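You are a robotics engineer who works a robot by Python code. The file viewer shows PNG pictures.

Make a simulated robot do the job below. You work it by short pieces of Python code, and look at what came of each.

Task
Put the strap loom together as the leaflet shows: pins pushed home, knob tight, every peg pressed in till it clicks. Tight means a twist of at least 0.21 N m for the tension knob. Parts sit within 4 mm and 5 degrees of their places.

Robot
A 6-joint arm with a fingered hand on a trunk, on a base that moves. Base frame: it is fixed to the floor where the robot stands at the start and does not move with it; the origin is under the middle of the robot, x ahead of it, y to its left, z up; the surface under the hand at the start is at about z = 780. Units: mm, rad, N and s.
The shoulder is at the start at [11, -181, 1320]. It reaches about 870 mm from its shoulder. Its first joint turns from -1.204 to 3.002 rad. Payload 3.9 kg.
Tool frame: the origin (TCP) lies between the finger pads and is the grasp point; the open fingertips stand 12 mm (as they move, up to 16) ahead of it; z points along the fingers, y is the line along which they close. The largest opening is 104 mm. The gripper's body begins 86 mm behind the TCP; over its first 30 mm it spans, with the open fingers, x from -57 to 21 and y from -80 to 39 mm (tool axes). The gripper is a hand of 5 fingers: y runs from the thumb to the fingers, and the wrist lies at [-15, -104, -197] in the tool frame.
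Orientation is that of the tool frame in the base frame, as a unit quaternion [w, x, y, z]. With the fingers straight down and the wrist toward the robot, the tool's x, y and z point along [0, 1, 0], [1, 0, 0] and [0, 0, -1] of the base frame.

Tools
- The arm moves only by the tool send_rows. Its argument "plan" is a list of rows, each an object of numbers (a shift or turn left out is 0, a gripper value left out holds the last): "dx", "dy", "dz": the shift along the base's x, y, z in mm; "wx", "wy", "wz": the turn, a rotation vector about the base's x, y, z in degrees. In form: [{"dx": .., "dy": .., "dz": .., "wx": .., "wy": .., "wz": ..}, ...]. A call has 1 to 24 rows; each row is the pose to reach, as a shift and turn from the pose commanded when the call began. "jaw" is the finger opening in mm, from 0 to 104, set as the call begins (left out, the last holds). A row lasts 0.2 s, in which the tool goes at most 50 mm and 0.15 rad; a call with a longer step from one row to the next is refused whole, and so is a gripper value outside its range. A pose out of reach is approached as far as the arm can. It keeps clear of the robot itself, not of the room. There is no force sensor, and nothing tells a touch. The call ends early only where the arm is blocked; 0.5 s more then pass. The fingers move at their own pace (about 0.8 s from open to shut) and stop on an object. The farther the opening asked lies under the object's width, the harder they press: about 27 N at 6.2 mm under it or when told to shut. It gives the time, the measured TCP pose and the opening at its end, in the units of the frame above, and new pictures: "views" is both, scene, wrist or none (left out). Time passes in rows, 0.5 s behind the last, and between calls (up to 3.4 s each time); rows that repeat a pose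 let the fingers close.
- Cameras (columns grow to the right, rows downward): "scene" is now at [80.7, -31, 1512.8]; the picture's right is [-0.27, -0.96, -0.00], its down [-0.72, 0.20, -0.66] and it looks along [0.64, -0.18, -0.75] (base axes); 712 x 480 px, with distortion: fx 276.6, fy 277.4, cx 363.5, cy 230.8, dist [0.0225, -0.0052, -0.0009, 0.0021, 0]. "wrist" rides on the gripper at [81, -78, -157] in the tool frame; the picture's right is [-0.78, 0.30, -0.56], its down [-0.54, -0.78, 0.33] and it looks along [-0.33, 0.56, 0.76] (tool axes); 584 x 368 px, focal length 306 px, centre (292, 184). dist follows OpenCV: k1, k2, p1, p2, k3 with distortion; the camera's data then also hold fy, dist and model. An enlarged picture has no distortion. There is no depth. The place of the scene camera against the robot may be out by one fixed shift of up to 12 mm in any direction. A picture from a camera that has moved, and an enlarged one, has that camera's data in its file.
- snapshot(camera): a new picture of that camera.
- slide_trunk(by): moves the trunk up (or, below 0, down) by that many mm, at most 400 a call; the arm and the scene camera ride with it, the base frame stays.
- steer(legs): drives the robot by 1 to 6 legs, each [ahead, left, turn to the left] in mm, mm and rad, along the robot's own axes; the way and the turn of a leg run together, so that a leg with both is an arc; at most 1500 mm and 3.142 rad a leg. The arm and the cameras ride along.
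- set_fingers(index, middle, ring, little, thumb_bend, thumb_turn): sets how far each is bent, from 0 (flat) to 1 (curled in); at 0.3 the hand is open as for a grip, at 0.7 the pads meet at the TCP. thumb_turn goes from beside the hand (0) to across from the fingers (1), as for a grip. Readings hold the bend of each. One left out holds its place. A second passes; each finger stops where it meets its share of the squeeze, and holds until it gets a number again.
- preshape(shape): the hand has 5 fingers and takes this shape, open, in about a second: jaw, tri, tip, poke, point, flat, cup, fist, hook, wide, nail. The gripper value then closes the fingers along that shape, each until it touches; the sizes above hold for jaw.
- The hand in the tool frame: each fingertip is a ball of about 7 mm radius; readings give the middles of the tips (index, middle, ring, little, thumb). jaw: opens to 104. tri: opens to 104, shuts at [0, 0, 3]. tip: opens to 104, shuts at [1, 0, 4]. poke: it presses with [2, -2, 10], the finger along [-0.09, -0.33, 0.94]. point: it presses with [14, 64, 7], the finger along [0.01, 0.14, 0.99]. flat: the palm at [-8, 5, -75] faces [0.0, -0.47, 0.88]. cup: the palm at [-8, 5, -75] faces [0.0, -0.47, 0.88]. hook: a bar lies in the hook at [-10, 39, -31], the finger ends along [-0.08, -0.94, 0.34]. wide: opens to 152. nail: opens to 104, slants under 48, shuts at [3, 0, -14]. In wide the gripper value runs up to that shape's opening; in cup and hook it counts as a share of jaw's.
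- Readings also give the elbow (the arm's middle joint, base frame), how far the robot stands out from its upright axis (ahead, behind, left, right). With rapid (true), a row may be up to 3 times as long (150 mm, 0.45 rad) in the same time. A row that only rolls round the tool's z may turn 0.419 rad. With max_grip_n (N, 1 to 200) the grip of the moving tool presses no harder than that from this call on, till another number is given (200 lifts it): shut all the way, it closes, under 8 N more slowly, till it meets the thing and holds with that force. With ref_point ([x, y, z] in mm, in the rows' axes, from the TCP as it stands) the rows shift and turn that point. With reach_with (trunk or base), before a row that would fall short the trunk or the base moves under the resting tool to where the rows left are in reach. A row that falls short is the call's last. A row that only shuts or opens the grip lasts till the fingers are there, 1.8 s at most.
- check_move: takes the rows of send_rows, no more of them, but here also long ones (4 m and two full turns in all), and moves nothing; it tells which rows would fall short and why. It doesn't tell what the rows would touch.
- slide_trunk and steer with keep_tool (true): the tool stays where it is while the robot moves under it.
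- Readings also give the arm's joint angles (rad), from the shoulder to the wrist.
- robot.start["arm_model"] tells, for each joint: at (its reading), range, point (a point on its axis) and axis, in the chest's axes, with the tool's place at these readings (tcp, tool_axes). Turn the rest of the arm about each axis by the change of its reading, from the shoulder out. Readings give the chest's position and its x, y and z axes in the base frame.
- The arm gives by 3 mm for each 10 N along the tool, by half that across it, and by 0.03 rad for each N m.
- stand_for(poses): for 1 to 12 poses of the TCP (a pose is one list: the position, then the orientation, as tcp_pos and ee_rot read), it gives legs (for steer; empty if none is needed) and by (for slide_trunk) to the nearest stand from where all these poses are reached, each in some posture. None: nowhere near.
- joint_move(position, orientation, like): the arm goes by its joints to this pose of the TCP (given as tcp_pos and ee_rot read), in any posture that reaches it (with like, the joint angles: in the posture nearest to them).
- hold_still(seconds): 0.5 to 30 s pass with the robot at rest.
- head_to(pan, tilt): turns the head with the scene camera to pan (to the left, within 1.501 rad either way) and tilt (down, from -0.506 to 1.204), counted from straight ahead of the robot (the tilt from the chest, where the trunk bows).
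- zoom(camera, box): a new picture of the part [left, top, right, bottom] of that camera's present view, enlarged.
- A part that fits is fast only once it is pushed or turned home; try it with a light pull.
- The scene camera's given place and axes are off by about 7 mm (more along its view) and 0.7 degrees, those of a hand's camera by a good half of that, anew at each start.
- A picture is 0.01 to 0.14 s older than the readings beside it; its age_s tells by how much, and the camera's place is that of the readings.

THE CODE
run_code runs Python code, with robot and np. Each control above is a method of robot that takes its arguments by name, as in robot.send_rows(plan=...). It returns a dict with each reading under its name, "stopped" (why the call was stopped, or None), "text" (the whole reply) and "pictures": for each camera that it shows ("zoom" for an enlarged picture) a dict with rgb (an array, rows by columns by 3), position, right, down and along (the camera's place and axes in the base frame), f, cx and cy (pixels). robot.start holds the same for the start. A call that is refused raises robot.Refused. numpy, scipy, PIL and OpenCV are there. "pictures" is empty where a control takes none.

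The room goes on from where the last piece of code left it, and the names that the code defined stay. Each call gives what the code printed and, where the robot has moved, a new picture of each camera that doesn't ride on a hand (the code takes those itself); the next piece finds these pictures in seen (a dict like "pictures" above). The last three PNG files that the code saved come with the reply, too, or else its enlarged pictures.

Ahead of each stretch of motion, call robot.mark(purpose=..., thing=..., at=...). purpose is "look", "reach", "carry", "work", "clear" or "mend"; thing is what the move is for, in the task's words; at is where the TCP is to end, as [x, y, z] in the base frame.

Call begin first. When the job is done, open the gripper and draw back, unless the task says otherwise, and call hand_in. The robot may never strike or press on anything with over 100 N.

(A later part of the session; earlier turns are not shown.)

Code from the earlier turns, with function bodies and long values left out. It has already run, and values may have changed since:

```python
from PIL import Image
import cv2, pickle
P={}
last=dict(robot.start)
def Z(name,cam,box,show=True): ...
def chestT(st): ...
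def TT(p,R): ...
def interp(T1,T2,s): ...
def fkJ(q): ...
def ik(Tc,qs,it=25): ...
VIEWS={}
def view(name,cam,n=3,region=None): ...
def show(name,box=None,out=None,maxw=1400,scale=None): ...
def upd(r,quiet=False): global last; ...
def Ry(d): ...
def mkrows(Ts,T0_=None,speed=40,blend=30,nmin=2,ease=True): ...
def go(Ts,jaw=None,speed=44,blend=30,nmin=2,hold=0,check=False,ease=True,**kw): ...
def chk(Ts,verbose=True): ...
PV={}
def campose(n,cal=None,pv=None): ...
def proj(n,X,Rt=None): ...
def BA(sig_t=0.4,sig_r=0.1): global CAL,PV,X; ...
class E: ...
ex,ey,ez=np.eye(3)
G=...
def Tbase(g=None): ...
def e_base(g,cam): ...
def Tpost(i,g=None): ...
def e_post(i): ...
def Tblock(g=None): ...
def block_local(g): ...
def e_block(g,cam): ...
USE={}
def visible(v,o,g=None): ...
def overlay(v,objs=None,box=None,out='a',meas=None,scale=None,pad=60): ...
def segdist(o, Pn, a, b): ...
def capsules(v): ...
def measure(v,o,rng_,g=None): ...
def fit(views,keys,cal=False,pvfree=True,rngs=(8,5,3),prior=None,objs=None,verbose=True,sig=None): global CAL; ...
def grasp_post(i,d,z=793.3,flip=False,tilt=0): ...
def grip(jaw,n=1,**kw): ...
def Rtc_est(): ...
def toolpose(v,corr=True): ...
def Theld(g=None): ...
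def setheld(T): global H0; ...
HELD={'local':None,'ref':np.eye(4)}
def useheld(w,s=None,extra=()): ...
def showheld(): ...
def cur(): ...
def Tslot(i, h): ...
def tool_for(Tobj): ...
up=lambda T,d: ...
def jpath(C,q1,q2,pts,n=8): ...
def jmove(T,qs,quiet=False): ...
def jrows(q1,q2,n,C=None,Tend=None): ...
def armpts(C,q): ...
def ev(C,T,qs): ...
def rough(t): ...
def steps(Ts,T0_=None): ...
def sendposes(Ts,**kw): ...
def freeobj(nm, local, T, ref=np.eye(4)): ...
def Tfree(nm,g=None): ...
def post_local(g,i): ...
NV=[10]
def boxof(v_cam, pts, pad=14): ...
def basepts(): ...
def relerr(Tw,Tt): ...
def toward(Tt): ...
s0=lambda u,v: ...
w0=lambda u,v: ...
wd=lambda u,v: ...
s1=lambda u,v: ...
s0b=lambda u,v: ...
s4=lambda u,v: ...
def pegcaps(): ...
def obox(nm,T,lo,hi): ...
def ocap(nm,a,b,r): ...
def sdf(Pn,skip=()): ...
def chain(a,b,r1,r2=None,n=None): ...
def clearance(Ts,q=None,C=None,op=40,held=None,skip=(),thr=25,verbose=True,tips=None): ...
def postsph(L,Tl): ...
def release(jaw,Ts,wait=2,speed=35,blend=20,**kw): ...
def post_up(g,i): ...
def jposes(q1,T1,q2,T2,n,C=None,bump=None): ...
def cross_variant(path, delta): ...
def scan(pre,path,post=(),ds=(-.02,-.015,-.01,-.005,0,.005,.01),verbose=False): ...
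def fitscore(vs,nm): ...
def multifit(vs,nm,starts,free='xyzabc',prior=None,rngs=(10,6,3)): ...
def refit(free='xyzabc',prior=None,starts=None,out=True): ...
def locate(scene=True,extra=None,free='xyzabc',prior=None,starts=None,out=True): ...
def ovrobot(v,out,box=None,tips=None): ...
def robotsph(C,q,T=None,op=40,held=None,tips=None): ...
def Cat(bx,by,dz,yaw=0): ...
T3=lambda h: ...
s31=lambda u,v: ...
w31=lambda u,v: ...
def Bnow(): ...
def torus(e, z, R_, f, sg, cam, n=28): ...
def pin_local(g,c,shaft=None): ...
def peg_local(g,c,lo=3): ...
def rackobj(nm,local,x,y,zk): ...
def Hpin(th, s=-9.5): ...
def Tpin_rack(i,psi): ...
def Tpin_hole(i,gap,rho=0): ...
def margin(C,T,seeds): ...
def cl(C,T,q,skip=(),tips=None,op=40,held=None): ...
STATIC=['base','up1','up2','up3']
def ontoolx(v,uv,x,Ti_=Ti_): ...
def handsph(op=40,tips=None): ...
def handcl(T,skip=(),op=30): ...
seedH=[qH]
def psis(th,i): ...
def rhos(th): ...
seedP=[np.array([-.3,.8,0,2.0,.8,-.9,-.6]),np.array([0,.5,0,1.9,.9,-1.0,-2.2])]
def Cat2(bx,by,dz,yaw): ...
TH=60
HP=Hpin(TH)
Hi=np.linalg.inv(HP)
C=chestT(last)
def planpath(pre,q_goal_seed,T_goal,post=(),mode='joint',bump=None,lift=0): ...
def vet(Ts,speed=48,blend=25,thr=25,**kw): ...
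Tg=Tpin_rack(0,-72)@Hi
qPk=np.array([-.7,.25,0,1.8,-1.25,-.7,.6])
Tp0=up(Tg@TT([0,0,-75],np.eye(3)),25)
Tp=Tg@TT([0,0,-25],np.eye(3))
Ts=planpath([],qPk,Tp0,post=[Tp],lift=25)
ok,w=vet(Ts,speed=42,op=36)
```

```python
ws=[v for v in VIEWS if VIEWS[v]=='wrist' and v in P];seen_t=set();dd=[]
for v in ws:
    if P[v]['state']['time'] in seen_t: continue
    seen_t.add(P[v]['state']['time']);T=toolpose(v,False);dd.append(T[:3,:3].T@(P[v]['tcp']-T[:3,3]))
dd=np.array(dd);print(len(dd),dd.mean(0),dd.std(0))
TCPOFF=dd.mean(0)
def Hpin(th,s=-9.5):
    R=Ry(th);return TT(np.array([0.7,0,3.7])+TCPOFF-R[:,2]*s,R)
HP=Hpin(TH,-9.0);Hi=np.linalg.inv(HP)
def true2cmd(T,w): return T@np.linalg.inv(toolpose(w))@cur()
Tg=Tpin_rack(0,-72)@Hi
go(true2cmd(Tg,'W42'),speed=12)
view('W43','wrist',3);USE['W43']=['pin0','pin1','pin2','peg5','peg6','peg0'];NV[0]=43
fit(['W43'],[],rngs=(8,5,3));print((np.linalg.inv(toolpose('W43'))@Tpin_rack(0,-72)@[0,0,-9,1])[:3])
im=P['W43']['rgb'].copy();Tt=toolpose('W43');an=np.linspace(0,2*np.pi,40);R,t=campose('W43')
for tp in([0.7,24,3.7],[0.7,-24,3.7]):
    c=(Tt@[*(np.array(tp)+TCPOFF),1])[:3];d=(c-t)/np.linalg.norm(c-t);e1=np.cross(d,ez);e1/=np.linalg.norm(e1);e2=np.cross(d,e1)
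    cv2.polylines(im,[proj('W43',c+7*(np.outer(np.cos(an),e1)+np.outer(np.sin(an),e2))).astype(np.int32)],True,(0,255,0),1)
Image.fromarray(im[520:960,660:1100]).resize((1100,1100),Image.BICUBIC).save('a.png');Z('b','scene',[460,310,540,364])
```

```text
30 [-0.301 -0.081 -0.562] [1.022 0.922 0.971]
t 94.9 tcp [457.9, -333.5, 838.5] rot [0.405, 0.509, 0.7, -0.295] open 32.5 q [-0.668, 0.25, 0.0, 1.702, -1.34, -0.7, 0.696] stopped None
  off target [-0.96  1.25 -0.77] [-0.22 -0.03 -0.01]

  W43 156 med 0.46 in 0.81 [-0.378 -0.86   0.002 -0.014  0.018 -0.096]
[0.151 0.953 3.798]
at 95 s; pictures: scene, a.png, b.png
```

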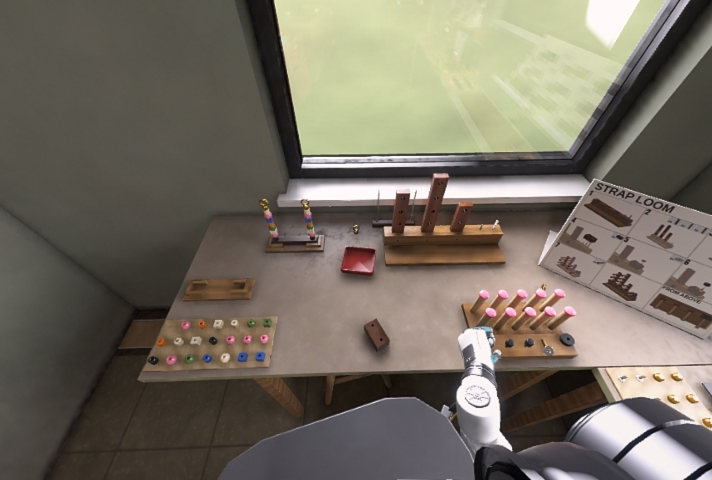

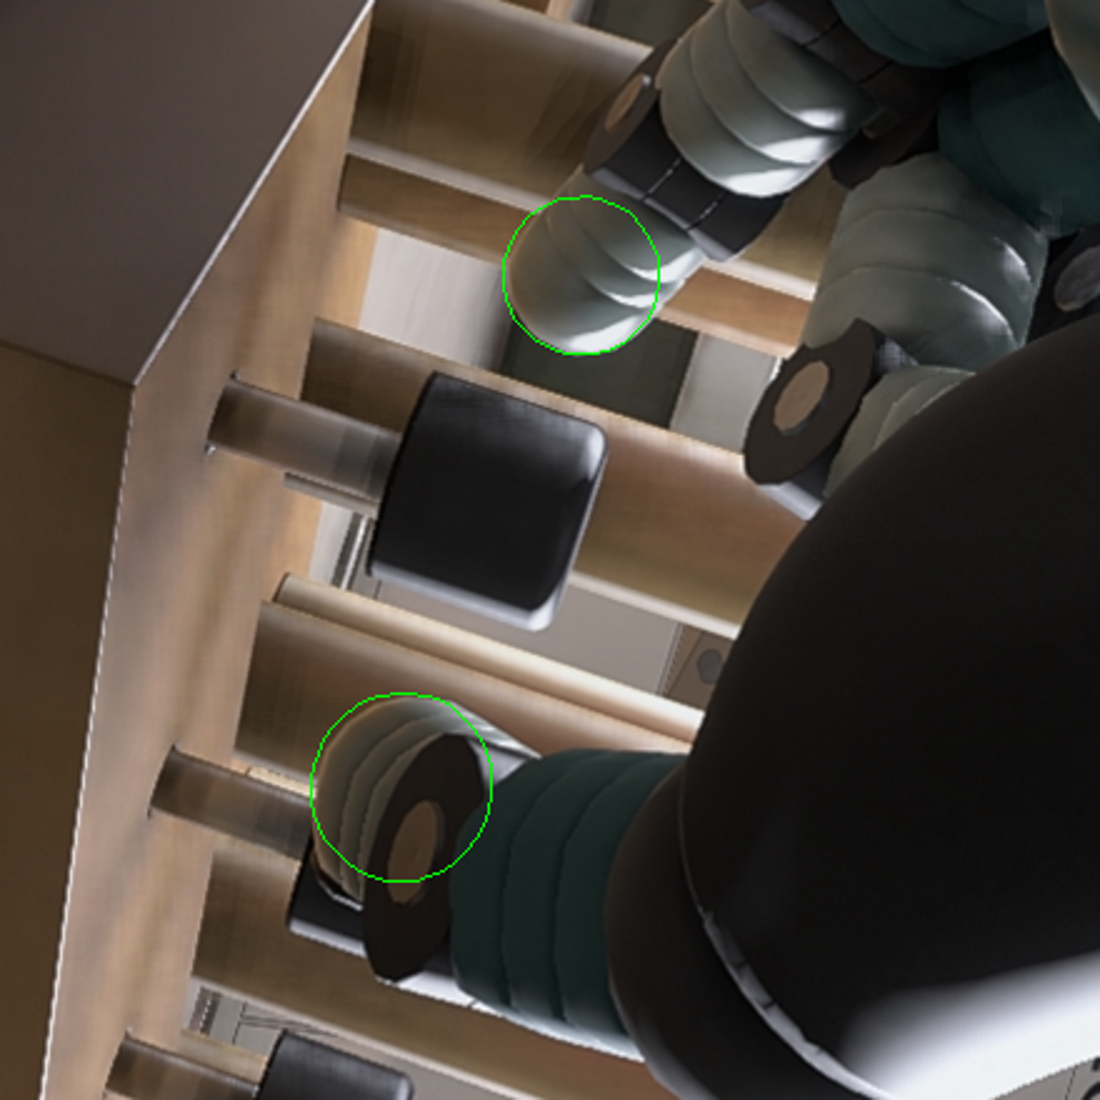

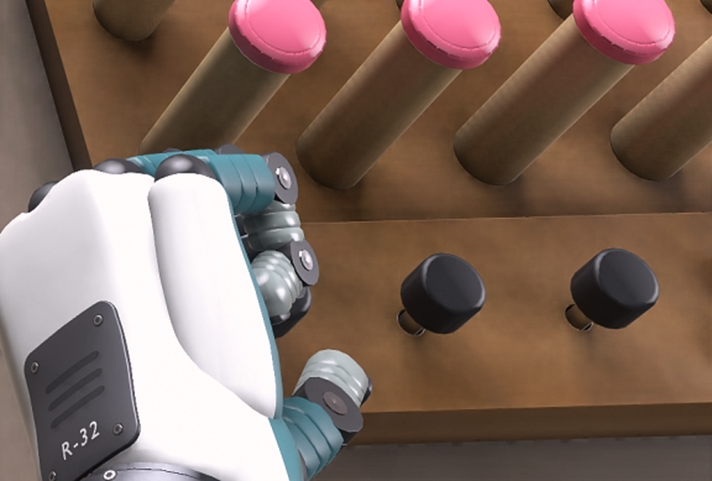

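```python
grip(0,max_grip_n=18)
def pin_held(g,c):
    e=pin_local(g,c);return e
HELD.update(local=lambda g,c:pin_local(g,c,15),ref=TT([0,0,9],np.eye(3)))
setheld(np.linalg.inv(toolpose('W43'))@Tpin_rack(0,-72)@TT([0,0,-9],np.eye(3)));showheld()
print(Z('a','wrist',[230,215,330,278])['f'])
robot.mark(purpose='carry',thing='first pin',at=(Tpin_hole(0,0,22)@Hi)[:3,3].round(0).tolist())
go(up(cur(),40),speed=14)
print(last['fingertips'])
Z('b','wrist',[170,190,340,297]);Z('c','scene',[460,300,540,354])
```

```text
t 96.5 tcp [458.0, -333.9, 838.6] rot [0.405, 0.509, 0.7, -0.295] open 11.6 q [-0.668, 0.25, 0.0, 1.702, -1.339, -0.7, 0.698] stopped None
[[1.6, 11.3, 4.0], [-9.9, -2.7, -52.1], [-25.3, -6.3, -60.2], [-36.2, -8.0, -65.9], [0.0, -13.3, 3.4]] [0.65, 0.96, 0.98, 0.99, 0.65, 1.0]
held at [0.151 0.953 3.798] axes x [ 0.496 -0.001 -0.868] z [0.868 0.    0.496]
1789.8
t 97.7 tcp [457.1, -333.9, 878.3] rot [0.404, 0.509, 0.701, -0.294] open 11.5 q [-0.719, 0.269, 0.0, 1.866, -1.203, -0.749, 0.538] stopped None
  off target [ 0.09 -0.5   2.25] [ 0.14 -0.04  0.04]
[[1.6, 11.3, 4.0], [-8.1, -2.2, -59.0], [-24.6, -3.9, -66.5], [-36.7, -6.5, -70.0], [0.0, -13.3, 3.4]]
at 98 s; pictures: scene, a.png, b.png, c.png
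```

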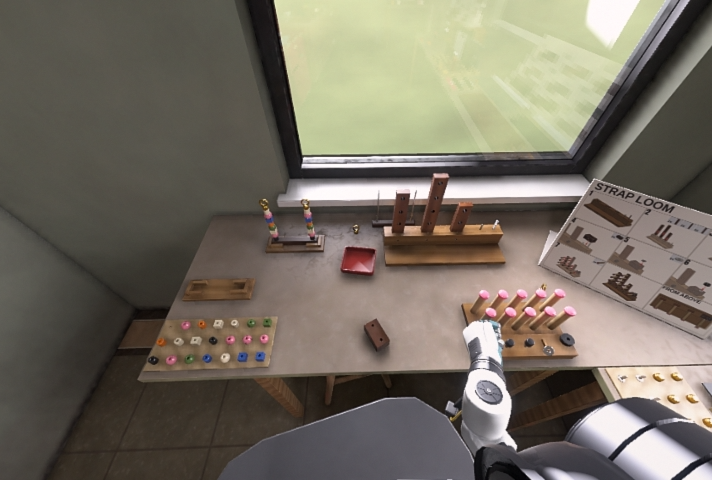

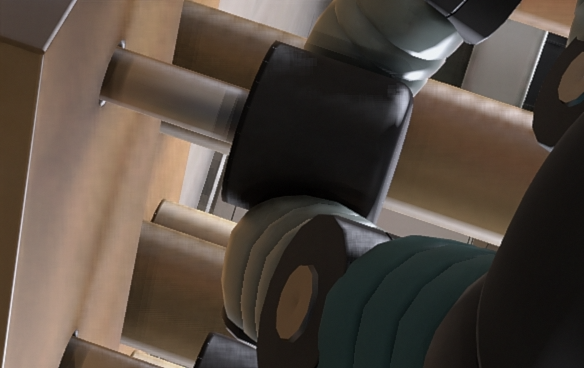

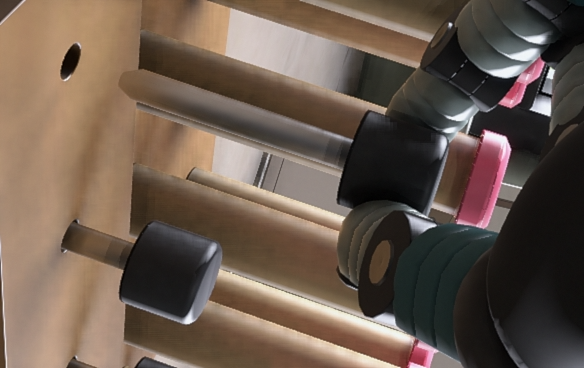

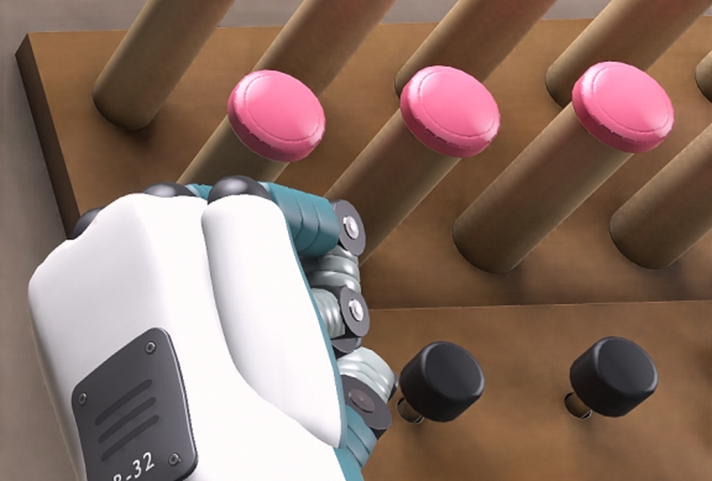

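```python
def pin_full(g,c):
    e=pin_local(g,c,15);e.cyl([0,0,4],[0,0,g['qL']-5],g['qs'],c,22);torus(e,g['qL'],g['qs']-0.6,2.0,1,c,20);return e
G['qL']=45.;HELD['local']=pin_full
PRI=dict(x=0.8,y=1.5,z=0.8,a=2.0,b=6.,c=0.01)
PS=[(0,0,0,a,b,0) for a in(0,-2,2) for b in(0,-4,4)]
Tw=locate(scene=False,extra=['pin1','pin2'],free='xyzab',prior=PRI,starts=PS)
overlay(HELD['w'],[HELD['nm']],out='a')
def pinsph(): 
    T=Theld()@HELD['ref'];s=np.concatenate([chain((0,0,-8),(0,0,-7),10),chain((0,0,2),(0,0,42),3)]);return np.c_[s[:,:3]@T[:3,:3].T+T[:3,3],s[:,3]]
def seenfrac(T,q,pts):
    C=chestT(last);cam=campose('S42')[1];Sx=np.concatenate(list(robotsph(C,q,T,14).values()));ok=np.ones(len(pts),bool);W_=pts@T[:3,:3].T+T[:3,3]
    for s in Sx: ok&=segdist(cam,W_,s[:3],s[:3]+1e-3)>s[3]*0.92
    return ok.mean()
Tpre=tool_for(Tpin_hole(0,52,22));T1=up(cur(),25);T1[:3,3]+=[0,45,0]
Ts=planpath([T1],np.array([.4,0,0,1.1,-.43,-1.15,2.2]),up(Tpre@TT([-25,0,-15],np.eye(3)),10),post=[Tpre],lift=30);hs=pinsph()
vet(Ts,op=14,held=hs,skip=['pin0'],speed=44)
ps=mkrows(Ts,speed=44,blend=25);_,qs=clearance(ps,verbose=False)
print([(T[:3,3].round(0).tolist(),round(seenfrac(T,q,hs[2:,:3]),1)) for T,q in zip(ps,qs)])
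```

```text
score 55
fW44_x=-0.17(0.72) fW44_y=0.08(0.35) fW44_z=0.32(0.18) fW44_a=1.51(0.35) fW44_b=2.63(0.62)
  W44 131 med 0.51 in 0.66 [-0.487 -0.196  0.351 -0.053 -0.012 -0.076]
held at [0.784 1.693 4.238] axes x [ 0.455 -0.001 -0.89 ] z [ 0.89  -0.026  0.455]
a box (554, 570, 961, 825) scale 3.440
ikerr 0.0 q end [ 0.43  0.01  1.03 -0.41 -1.2   2.18] min [-0.71 -0.01  1.03 -1.21 -1.29  0.36] max [ 0.43  0.23  1.96 -0.41 -0.74  2.18] 
  close: {('hand', 'cap5'): (24, 0), ('held', 'rack2'): (21, 0), ('hand', 'foot'): (15, 22), ('held', 'beam'): (6, 22), ('held', 'foot'): (16, 22), ('held', 'post1'): (19, 22)}
 rows 23 sv 0.27 dq 0.13 every row is in reach
[([458.0, -320.0, 886.0], np.float64(0.0)), ([459.0, -291.0, 902.0], np.float64(0.0)), ([468.0, -288.0, 897.0], np.float64(0.0)), ([479.0, -286.0, 891.0], np.float64(0.0)), ([489.0, -284.0, 885.0], np.float64(0.0)), ([501.0, -280.0, 879.0], np.float64(0.0)), ([513.0, -276.0, 873.0], np.float64(0.0)), ([525.0, -271.0, 868.0], np.float64(0.0)), ([539.0, -266.0, 863.0], np.float64(0.0)), ([552.0, -259.0, 858.0], np.float64(0.0)), ([566.0, -252.0, 854.0], np.float64(0.0)), ([581.0, -245.0, 851.0], np.float64(0.0)), ([596.0, -237.0, 847.0], np.float64(0.0)), ([612.0, -229.0, 845.0], np.float64(0.0)), ([627.0, -220.0, 842.0], np.float64(0.0)), ([643.0, -211.0, 841.0], np.float64(0.0)), ([659.0, -202.0, 839.0], np.float64(0.0)), ([675.0, -192.0, 838.0], np.float64(0.0)), ([691.0, -182.0, 838.0], np.float64(0.0)), ([706.0, -172.0, 838.0], np.float64(0.0)), ([722.0, -161.0, 838.0], np.float64(0.0)), ([744.0, -156.0, 832.0], np.float64(0.0)), ([758.0, -157.0, 826.0], np.float64(0.0))]
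at 98 s; pictures: scene, a.png
```

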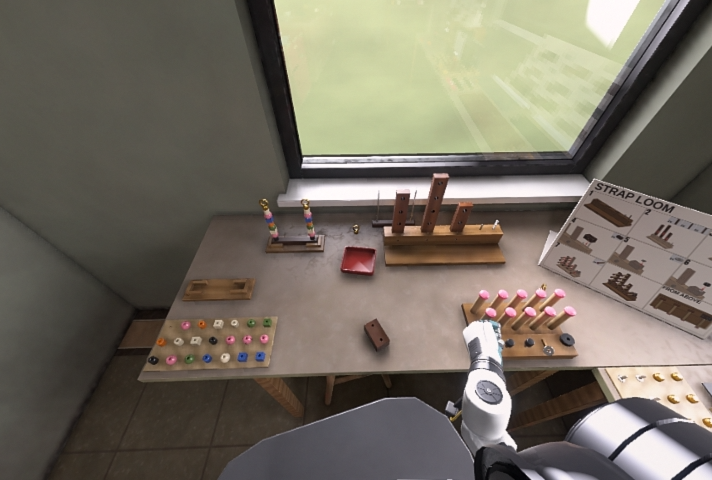

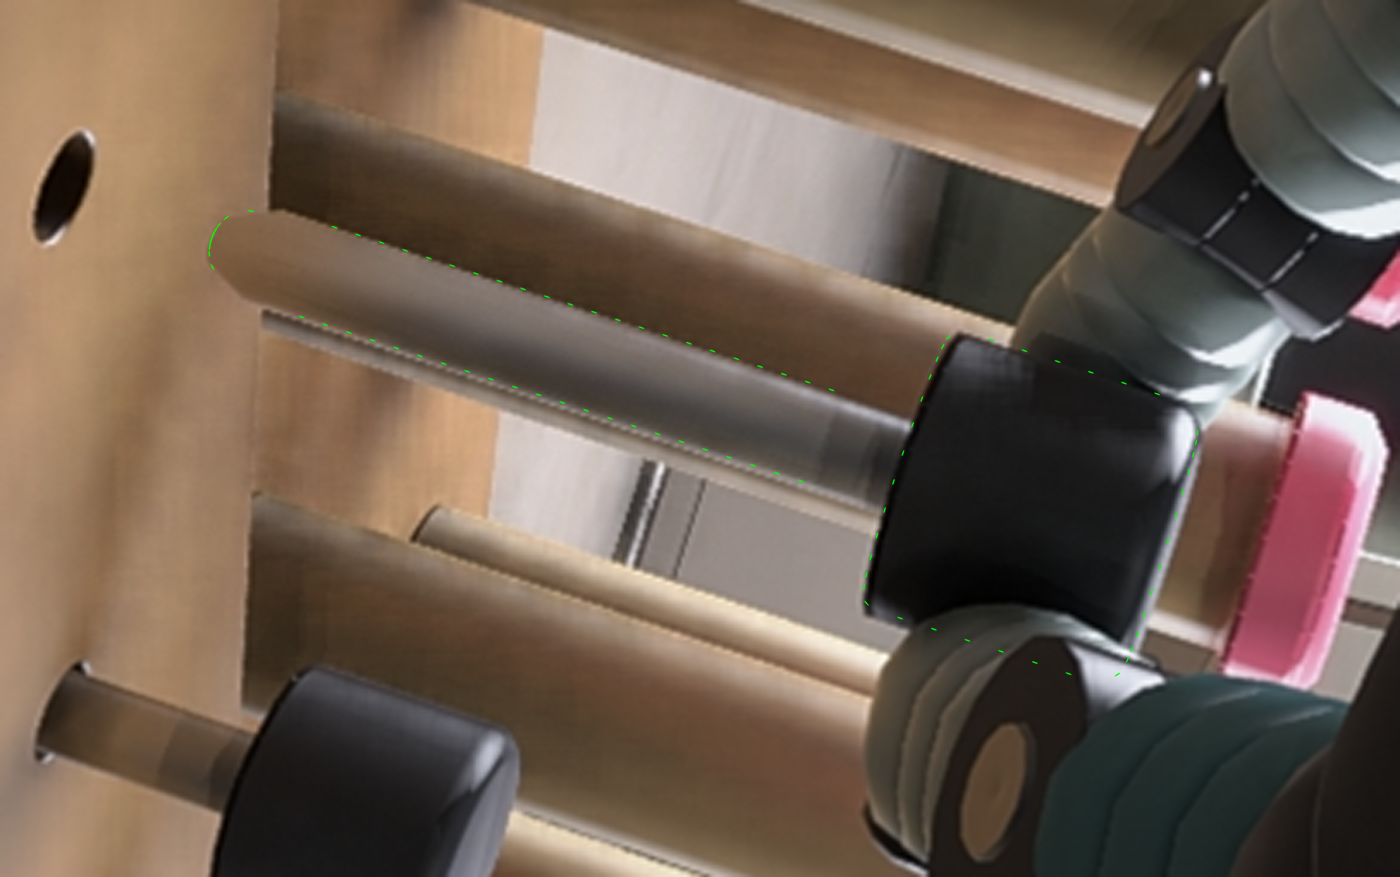

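```python
G.update(qf1=1.8,qf2=0.4,qt=1.6,qtl=4.)
def pin_local(g,c,shaft=None):
    e=E();e.cyl([0,0,-g['qh']+2.5],[0,0,-1],g['qr'],c,8);torus(e,-g['qh'],g['qr'],g['qf1'],-1,c,48);torus(e,0,g['qr'],g['qf2'],1,c,48);return e
def pin_full(g,c):
    e=pin_local(g,c,15);e.cyl([0,0,4],[0,0,g['qL']-5],g['qs'],c,26);torus(e,g['qL'],g['qt'],0.4,1,c,16);return e
def pin_rack(g,c):
    e=pin_local(g,c,15);e.cyl([0,0,3],[0,0,13],g['qs'],c,8);return e
for i in(1,2): rackobj(f'pin{i}',pin_rack,G[f'pin{i}_x'],G[f'pin{i}_y'],'qz')
view('W45','wrist',6,(170,200,330,368));NV[0]=45;PV['W45']=PV['W44'].copy()
setheld(np.linalg.inv(toolpose('W43'))@Tpin_rack(0,-72)@TT([0,0,-9],np.eye(3)));HELD['local']=pin_full
ks=freeobj('fW45',pin_full,toolpose('W45')@Theld(),HELD['ref']);USE['W45']=['fW45','pin1','pin2'];G['qL']=45.7
fit(['W45'],['qr','qh','qf1','qf2','qs'],objs=['pin1','pin2'],rngs=(10,6,4))
overlay('W45',['pin1'],out='a')
fit(['W45'],ks[:5]+['qL','qt'],objs=['fW45'],pvfree=False,rngs=(12,8,5,4),prior={ks[0]:(0,.8),ks[1]:(0,1.2),ks[2]:(0,.8),ks[3]:(0,3),ks[4]:(0,5)})
overlay('W45',['fW45'],out='b')
```

```text
qr=8.99(0.03) qh=14.32(0.25) qf1=-1.50(0.34) qf2=-2.14(0.57) qs=2.90(0.03)
  W45 119 med 0.55 in 0.63 [-0.572 -0.818 -0.296  0.058  0.047 -0.044]
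a box (68, 254, 437, 566) scale 3.205
fW45_x=0.97(0.58) fW45_y=-0.73(0.26) fW45_z=1.24(0.16) fW45_a=1.23(0.39) fW45_b=3.14(0.92) qL=44.48(0.43) qt=1.52(0.15)
  W45 81 med 0.74 in 0.74 [-0.572 -0.818 -0.296  0.058  0.047 -0.044]
b box (147, 5, 834, 411) scale 2.038
at 98 s; pictures: a.png, b.png
```

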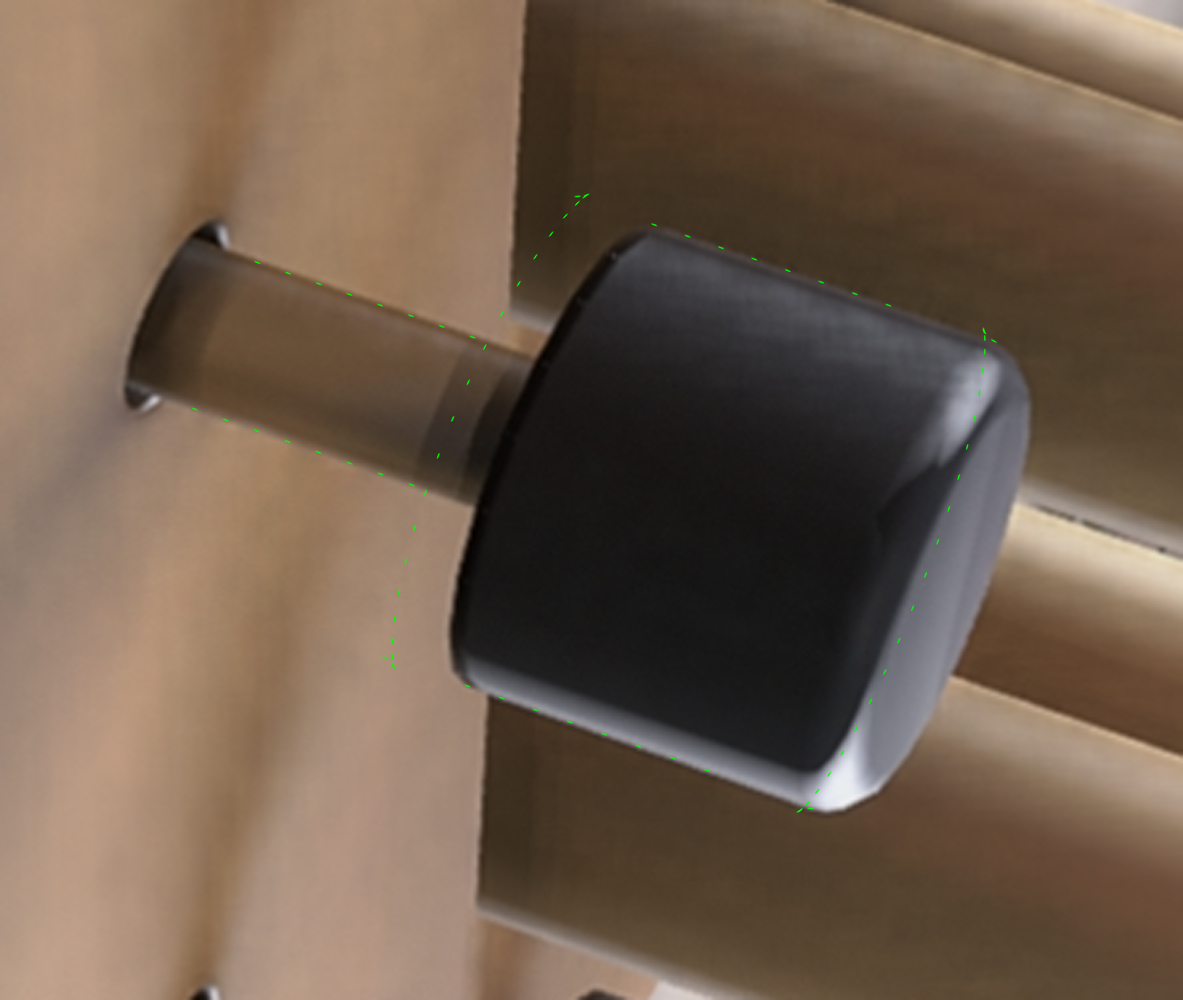

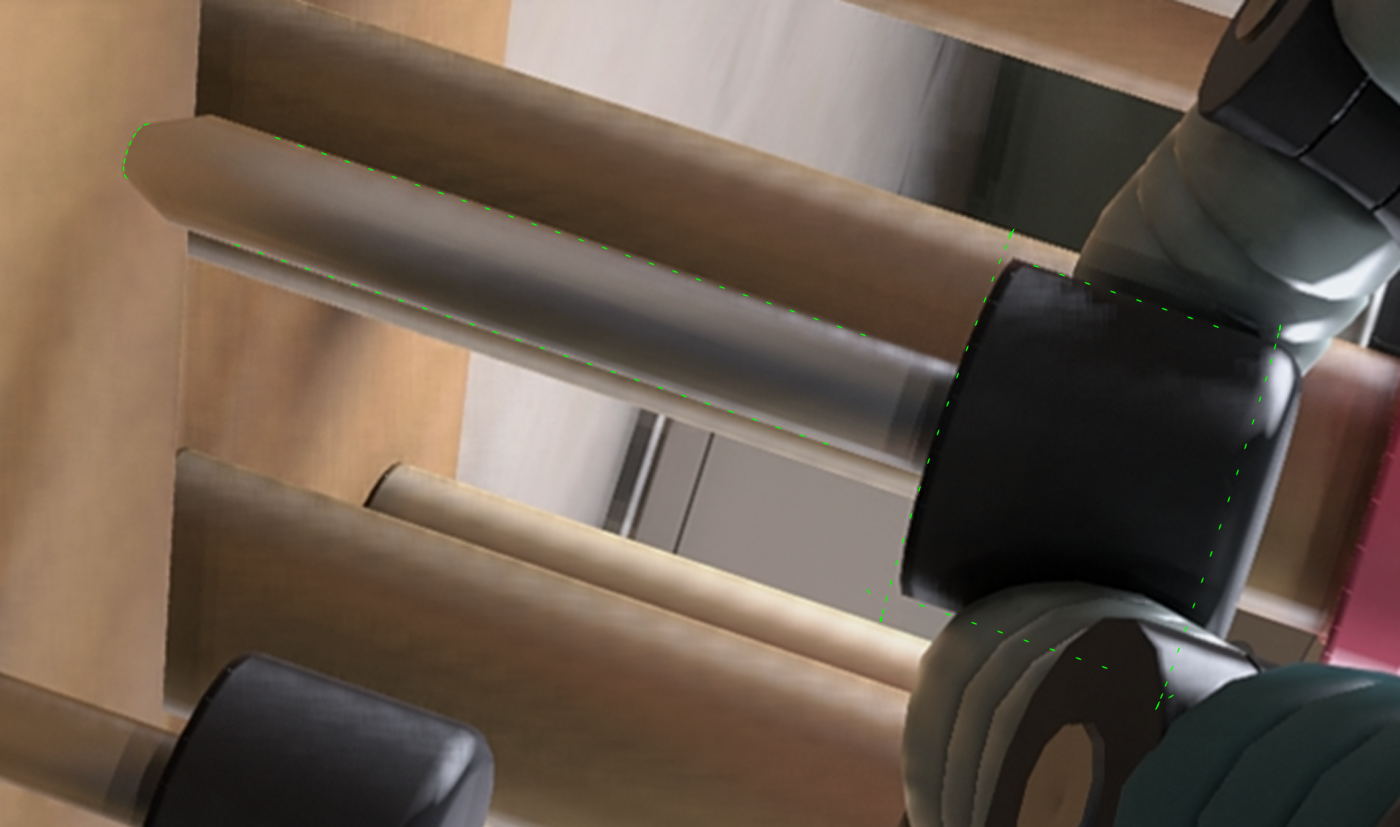

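```python
G.update(qr=8.9,qh=16.,qf1=2.2,qf2=0.5,qs=2.92,qt=1.5,qL=46.,qz=826.4)
PV['W45']=np.zeros(6);PV['W44']=np.zeros(6)
rackobj('pin0',pin_rack,G['pin0_x'],G['pin0_y'],'qz')
for v in('W42','W43'): USE[v]=['pin0','pin1','pin2','peg5','peg6','peg0']+STATIC
USE['W44']=['pin1','pin2','peg5','peg6','peg0']+STATIC;USE['S42']=['pin0','pin1','pin2','peg5','peg6','peg0','peg7','peg8']
fit(['W42','W43','W44','S42'],['qz','qh','qr'],rngs=(6,4,3));PV['W45']=PV['W44'].copy()
print('in hand when gripped',(np.linalg.inv(toolpose('W43'))@Tpin_rack(0,-72)@[0,0,-9,1])[:3])
setheld(np.linalg.inv(toolpose('W43'))@Tpin_rack(0,-72)@TT([0,0,-9],np.eye(3)))
ks=freeobj('fW45',pin_full,toolpose('W45')@Theld(),HELD['ref'])
overlay('W45',['pin1'],out='a')
for L in(45,45.5,46,46.5):
    G['qL']=L;G.update({k:0. for k in ks})
    fit(['W45'],ks[:5],objs=['fW45'],pvfree=False,rngs=(12,8,5,4),prior={ks[0]:(0,.8),ks[1]:(0,1.2),ks[2]:(0,.8),ks[3]:(0,3),ks[4]:(0,5)});print(L,fitscore(['W45'],'fW45'))
G.update({k:0. for k in ks});fit(['W45'],ks[:5]+['qL'],objs=['fW45'],pvfree=False,rngs=(12,8,5,4),prior={ks[0]:(0,.8),ks[1]:(0,1.2),ks[2]:(0,.8),ks[3]:(0,3),ks[4]:(0,5)})
overlay('W45',['fW45'],out='b')
```

```text
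qz=825.90(0.08) qh=16.06(0.05) qr=8.86(0.03)
  W42 518 med 0.35 in 0.85 [-0.506  0.009 -0.528  0.068 -0.044  0.016]
  W43 526 med 0.39 in 0.83 [-0.502 -0.857  0.3    0.023 -0.083 -0.075]
  W44 578 med 0.37 in 0.83 [-0.618 -0.742 -1.149  0.041  0.065 -0.038]
  S42 612 med 0.29 in 0.82 [ 0.083 -0.377 -0.166 -0.062  0.015  0.048]
in hand when gripped [0.079 1.021 3.824]
a box (77, 264, 447, 564) scale 3.333
fW45_x=1.18(0.65) fW45_y=-0.40(0.28) fW45_z=0.40(0.12) fW45_a=0.59(0.21) fW45_b=1.72(0.44)
  W45 82 med 0.63 in 0.78 [-0.618 -0.742 -1.149  0.041  0.065 -0.038]
45 57.956652247361745
fW45_x=0.93(0.65) fW45_y=-0.27(0.28) fW45_z=0.32(0.12) fW45_a=0.21(0.20) fW45_b=0.63(0.41)
  W45 81 med 0.52 in 0.78 [-0.618 -0.742 -1.149  0.041  0.065 -0.038]
45.5 58.35307738227065
fW45_x=0.66(0.66) fW45_y=-0.11(0.29) fW45_z=0.25(0.12) fW45_a=-0.13(0.19) fW45_b=-0.37(0.39)
  W45 81 med 0.37 in 0.74 [-0.618 -0.742 -1.149  0.041  0.065 -0.038]
46 58.06667926468595
fW45_x=0.48(0.67) fW45_y=-0.05(0.30) fW45_z=0.16(0.12) fW45_a=-0.56(0.20) fW45_b=-1.33(0.38)
  W45 80 med 0.45 in 0.74 [-0.618 -0.742 -1.149  0.041  0.065 -0.038]
46.5 54.629421350499726
fW45_x=0.94(0.68) fW45_y=-0.28(0.30) fW45_z=0.32(0.13) fW45_a=0.19(0.33) fW45_b=0.65(0.80) qL=45.50(0.35)
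  W45 81 med 0.56 in 0.77 [-0.618 -0.742 -1.149  0.041  0.065 -0.038]
b box (147, 6, 841, 395) scale 2.017
at 98 s; pictures: a.png, b.png
```

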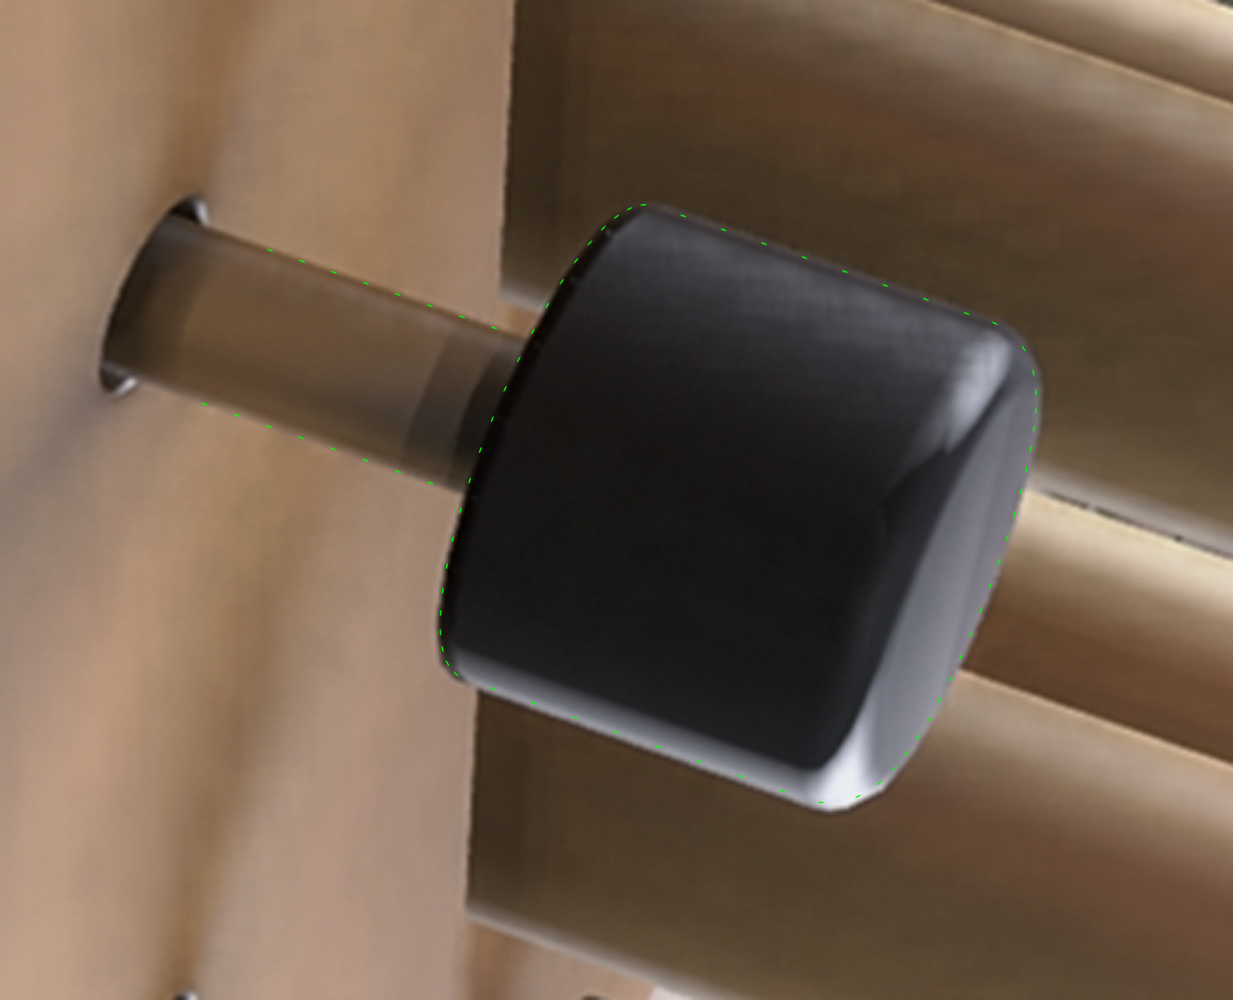

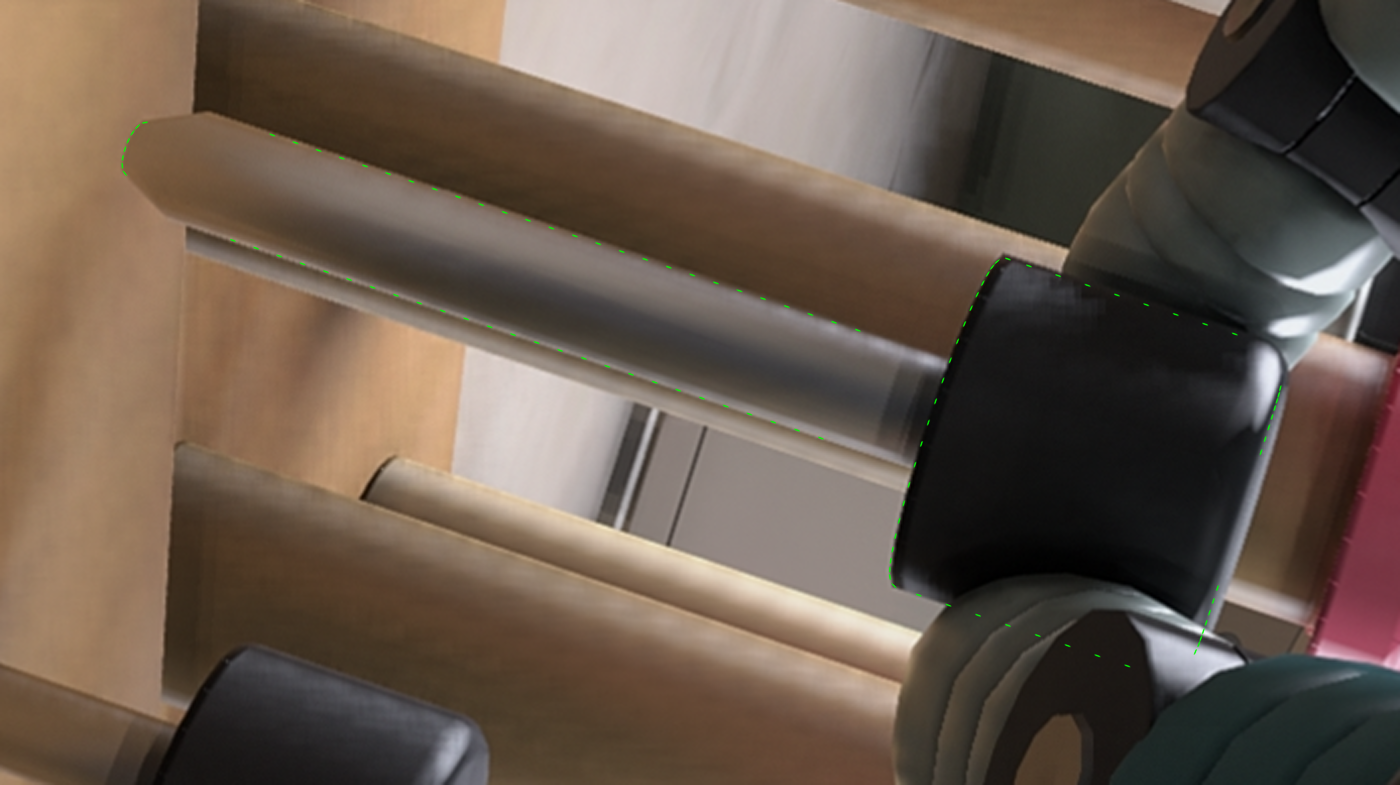

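```python
G['qL']=45.8;PRI=dict(x=0.4,y=1.0,z=0.8,a=0.6,b=5.,c=0.01)
def pinlocate(first=False,extra=None,prior=None,out=True,local=None,starts=None):
    NV[0]+=1;w=f'W{NV[0]}';wz=w+'z';nm='f'+w
    view(w,'wrist',3);USE[w]=STATIC if extra is None else extra;fit([w],[],rngs=(8,5,3),verbose=out)
    view(wz,'wrist',6,(170,195,315,290));PV[wz]=PV[w].copy();ks=freeobj(nm,local or pin_full,toolpose(w)@HPIN0[0],HELD['ref']);USE[wz]=[nm]
    pr=prior or PRI;multifit([wz],nm,starts or [(0,0,0,0,b,0) for b in(0,-3,3)],'xyzab',pr,rngs=(12,8,5,4))
    if out: print('in hand change',np.round([G[k] for k in ks],2),'score %.0f'%fitscore([wz],nm))
    Tw=Tfree(nm);setheld(np.linalg.inv(toolpose(w))@Tw@np.linalg.inv(HELD['ref']));HELD.update(T=Tw,w=wz,nm=nm);return Tw
def tiperr(Tw,Tt,L):
    B=Tbase()[:3,:3];tip=B.T@((Tw@[0,0,L,1])[:3]-(Tt@[0,0,L,1])[:3]);ax=B.T@Tw[:3,2]
    print('tip error',tip.round(2),'axis deg (left, up)',np.degrees(ax[1:]).round(2));return tip,np.degrees(ax[1:])
HPIN0=[np.linalg.inv(toolpose('W43'))@Tpin_rack(0,-72)@TT([0,0,-9],np.eye(3))@TT([0.3,-0.2,0.3],np.eye(3))];setheld(HPIN0[0])
Tpre=tool_for(Tpin_hole(0,52,22));T1=up(cur(),25);T1[:3,3]+=[0,45,0]
Ts=planpath([T1],np.array([.4,0,0,1.1,-.43,-1.15,2.2]),up(Tpre@TT([-25,0,-15],np.eye(3)),15),post=[Tpre],lift=45);hs=pinsph()
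ok,w=vet(Ts,op=14,held=hs,skip=['pin0'],speed=44)
if ok:
    go(Ts,speed=44,blend=25)
    Tw=pinlocate();tiperr(Tw,Tpin_hole(0,52,22),45.8);USE[HELD['w']]+=['base'];overlay(HELD['w'],box=(0,0,860,560),out='a');show(f'W{NV[0]}',out='b')
```

```text
ikerr 0.0 q end [ 0.4   0.    1.06 -0.43 -1.15  2.2 ] min [-0.71 -0.01  1.06 -1.21 -1.25  0.36] max [ 0.4   0.23  1.96 -0.43 -0.74  2.2 ] 
  close: {('hand', 'cap5'): (24, 0), ('held', 'rack2'): (21, 0), ('hand', 'foot'): (14, 22), ('held', 'beam'): (6, 22), ('held', 'foot'): (16, 22), ('held', 'post1'): (19, 22)}
 rows 23 sv 0.27 dq 0.14 every row is in reach
t 103.3 tcp [757.6, -157.3, 824.5] rot [-0.178, 0.947, -0.073, 0.257] open 11.5 q [0.384, -0.003, 0.0, 1.08, -0.443, -1.155, 2.201] stopped None
  off target [ 0.03 -0.45 -0.7 ] [-0.07 -0.02  0.29]

  W46 170 med 0.50 in 0.79 [ 0.713  0.182 -0.095  0.011 -0.085 -0.011]
in hand change [ 0.27  0.12  0.12  0.25 -0.17  0.  ] score 51
tip error [ 1.04  0.15 -0.58] axis deg (left, up) [ 0.57 -0.  ]
a box (0, 0, 860, 560) scale 1.628
at 103 s; pictures: scene, a.png, b.png
```

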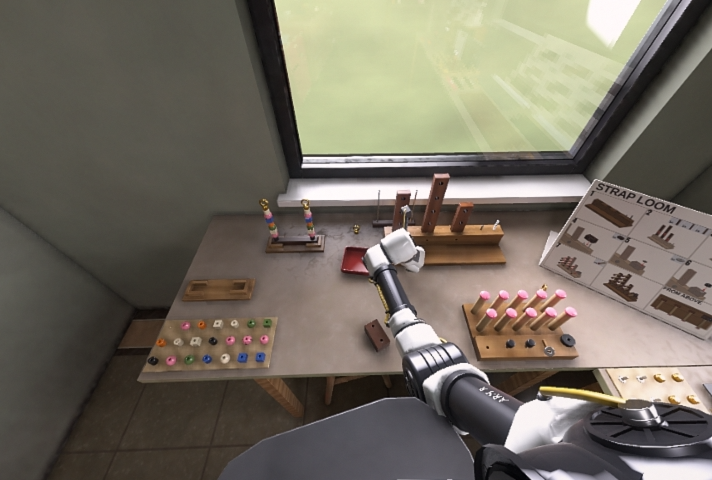

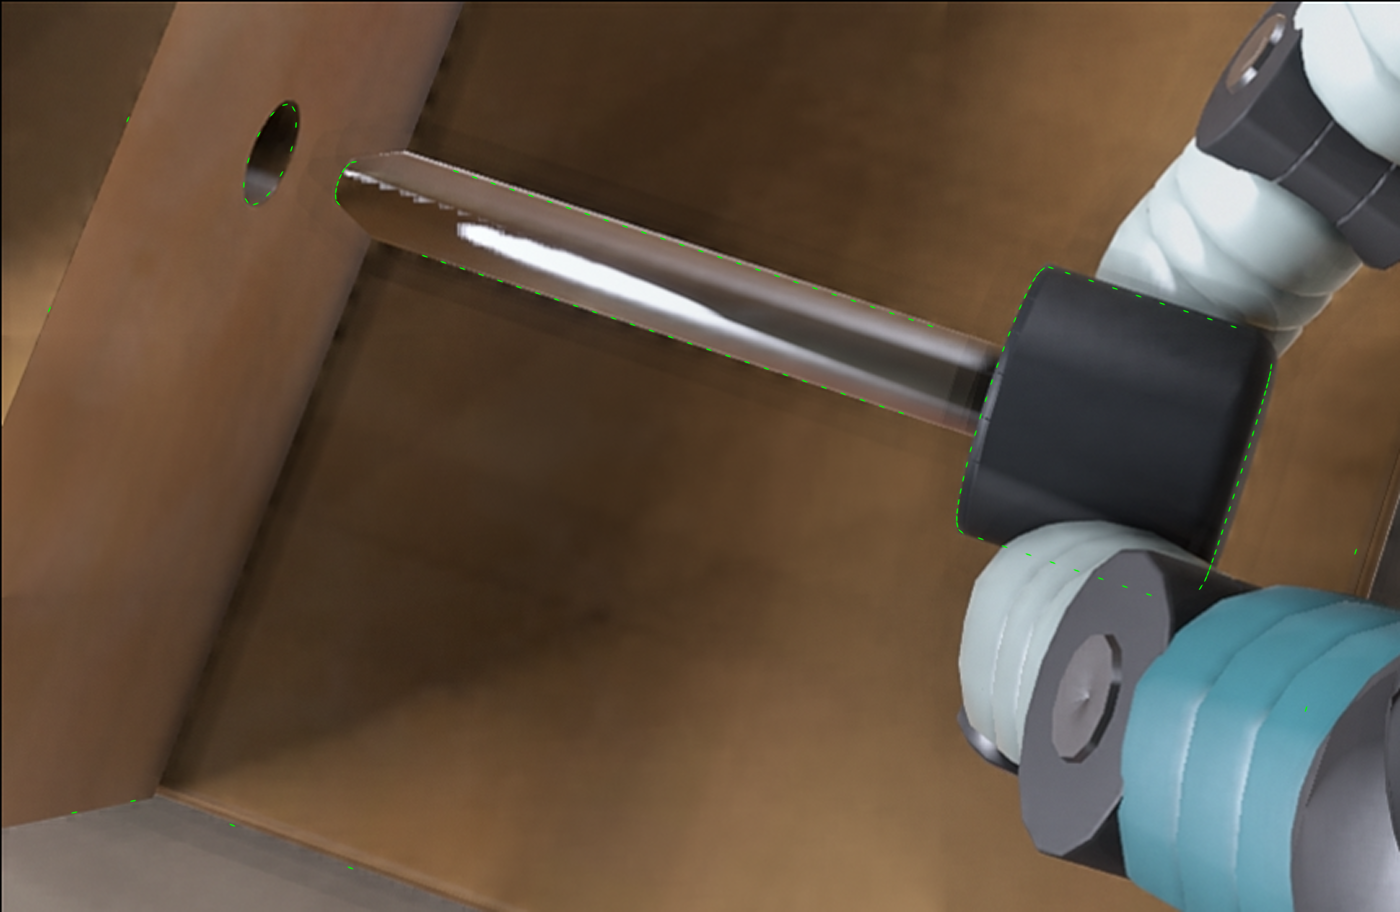

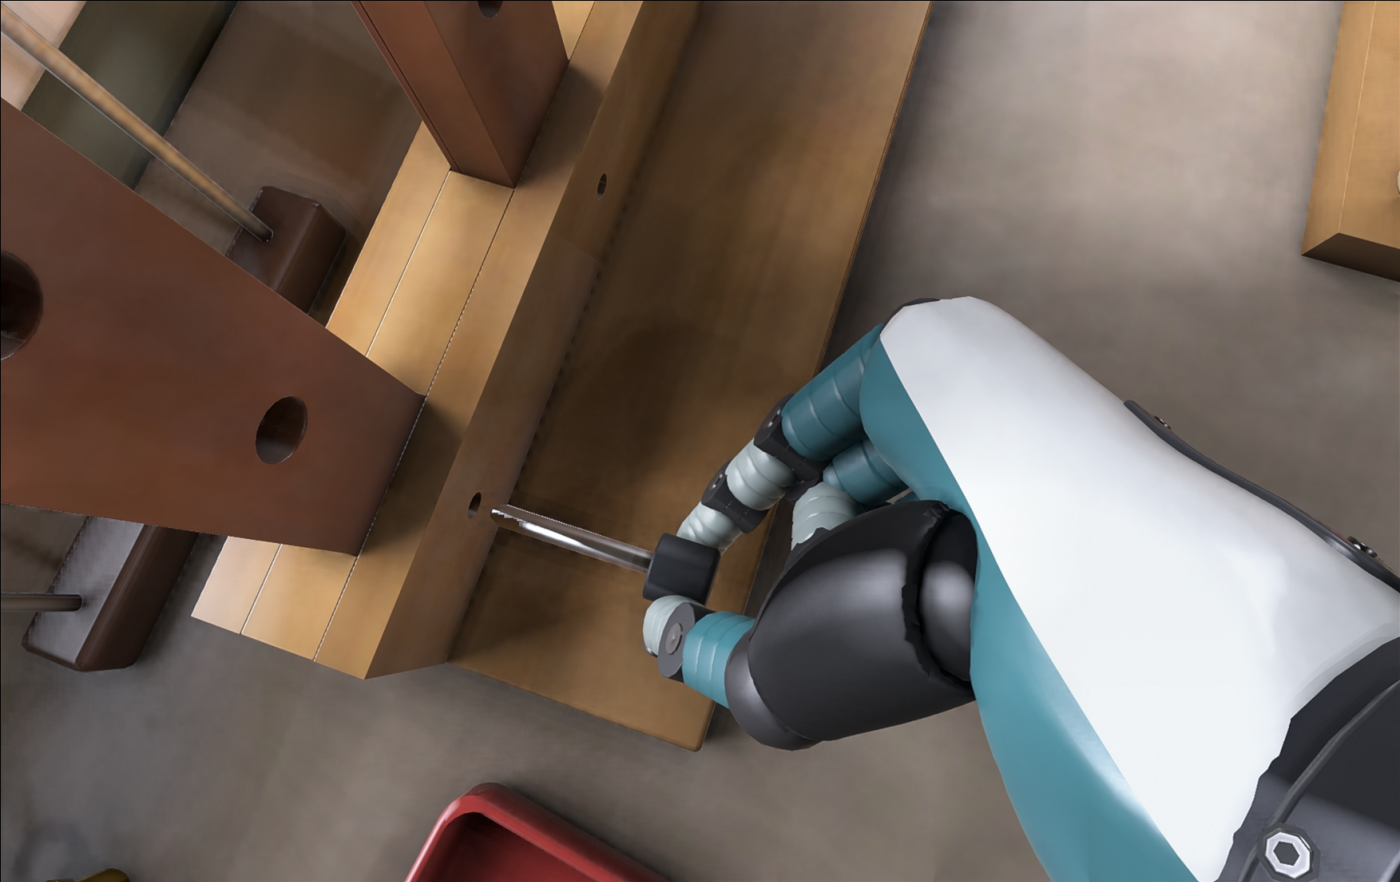

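```python
robot.mark(purpose='work',thing='first pin',at=toward(Tpin_hole(0,0,22))[:3,3].round(0).tolist())
sendposes([toward(Tpin_hole(0,g_,22)) for g_ in(50,47,44,40,34,26)])
def pin_in(depth):
    def f(g,c):
        e=pin_local(g,c,15)
        if g['qL']-depth>12: e.cyl([0,0,4],[0,0,g['qL']-depth-5],g['qs'],c,14)
        return e
    return f
PRI2=dict(x=0.4,y=1.0,z=3,a=1,b=1.5,c=0.01)
Tw=pinlocate(local=pin_in(20),prior=PRI2,starts=[(0,0,z,0,0,0) for z in(0,-1.5,-3)]);tiperr(Tw,Tpin_hole(0,26,22),0);USE[HELD['w']]+=['base'];overlay(HELD['w'],box=(0,0,860,560),out='a')
```

```text
t 105.0 tcp [783.1, -157.4, 825.5] rot [-0.177, 0.947, -0.077, 0.258] open 11.2 q [0.48, 0.007, 0.0, 0.935, -0.443, -1.114, 2.227] stopped None
  off target [0.69 0.79 0.4 ] [0.01 0.13 0.05]

  W47 195 med 0.58 in 0.73 [ 0.415 -0.688 -0.076  0.04  -0.162 -0.031]
in hand change [ 0.11  0.34  0.04  1.   -0.19  0.  ] score 34
tip error [ 0.45 -0.02  0.21] axis deg (left, up) [0.73 0.18]
a box (0, 0, 860, 560) scale 1.628
at 105 s; pictures: scene, a.png
```

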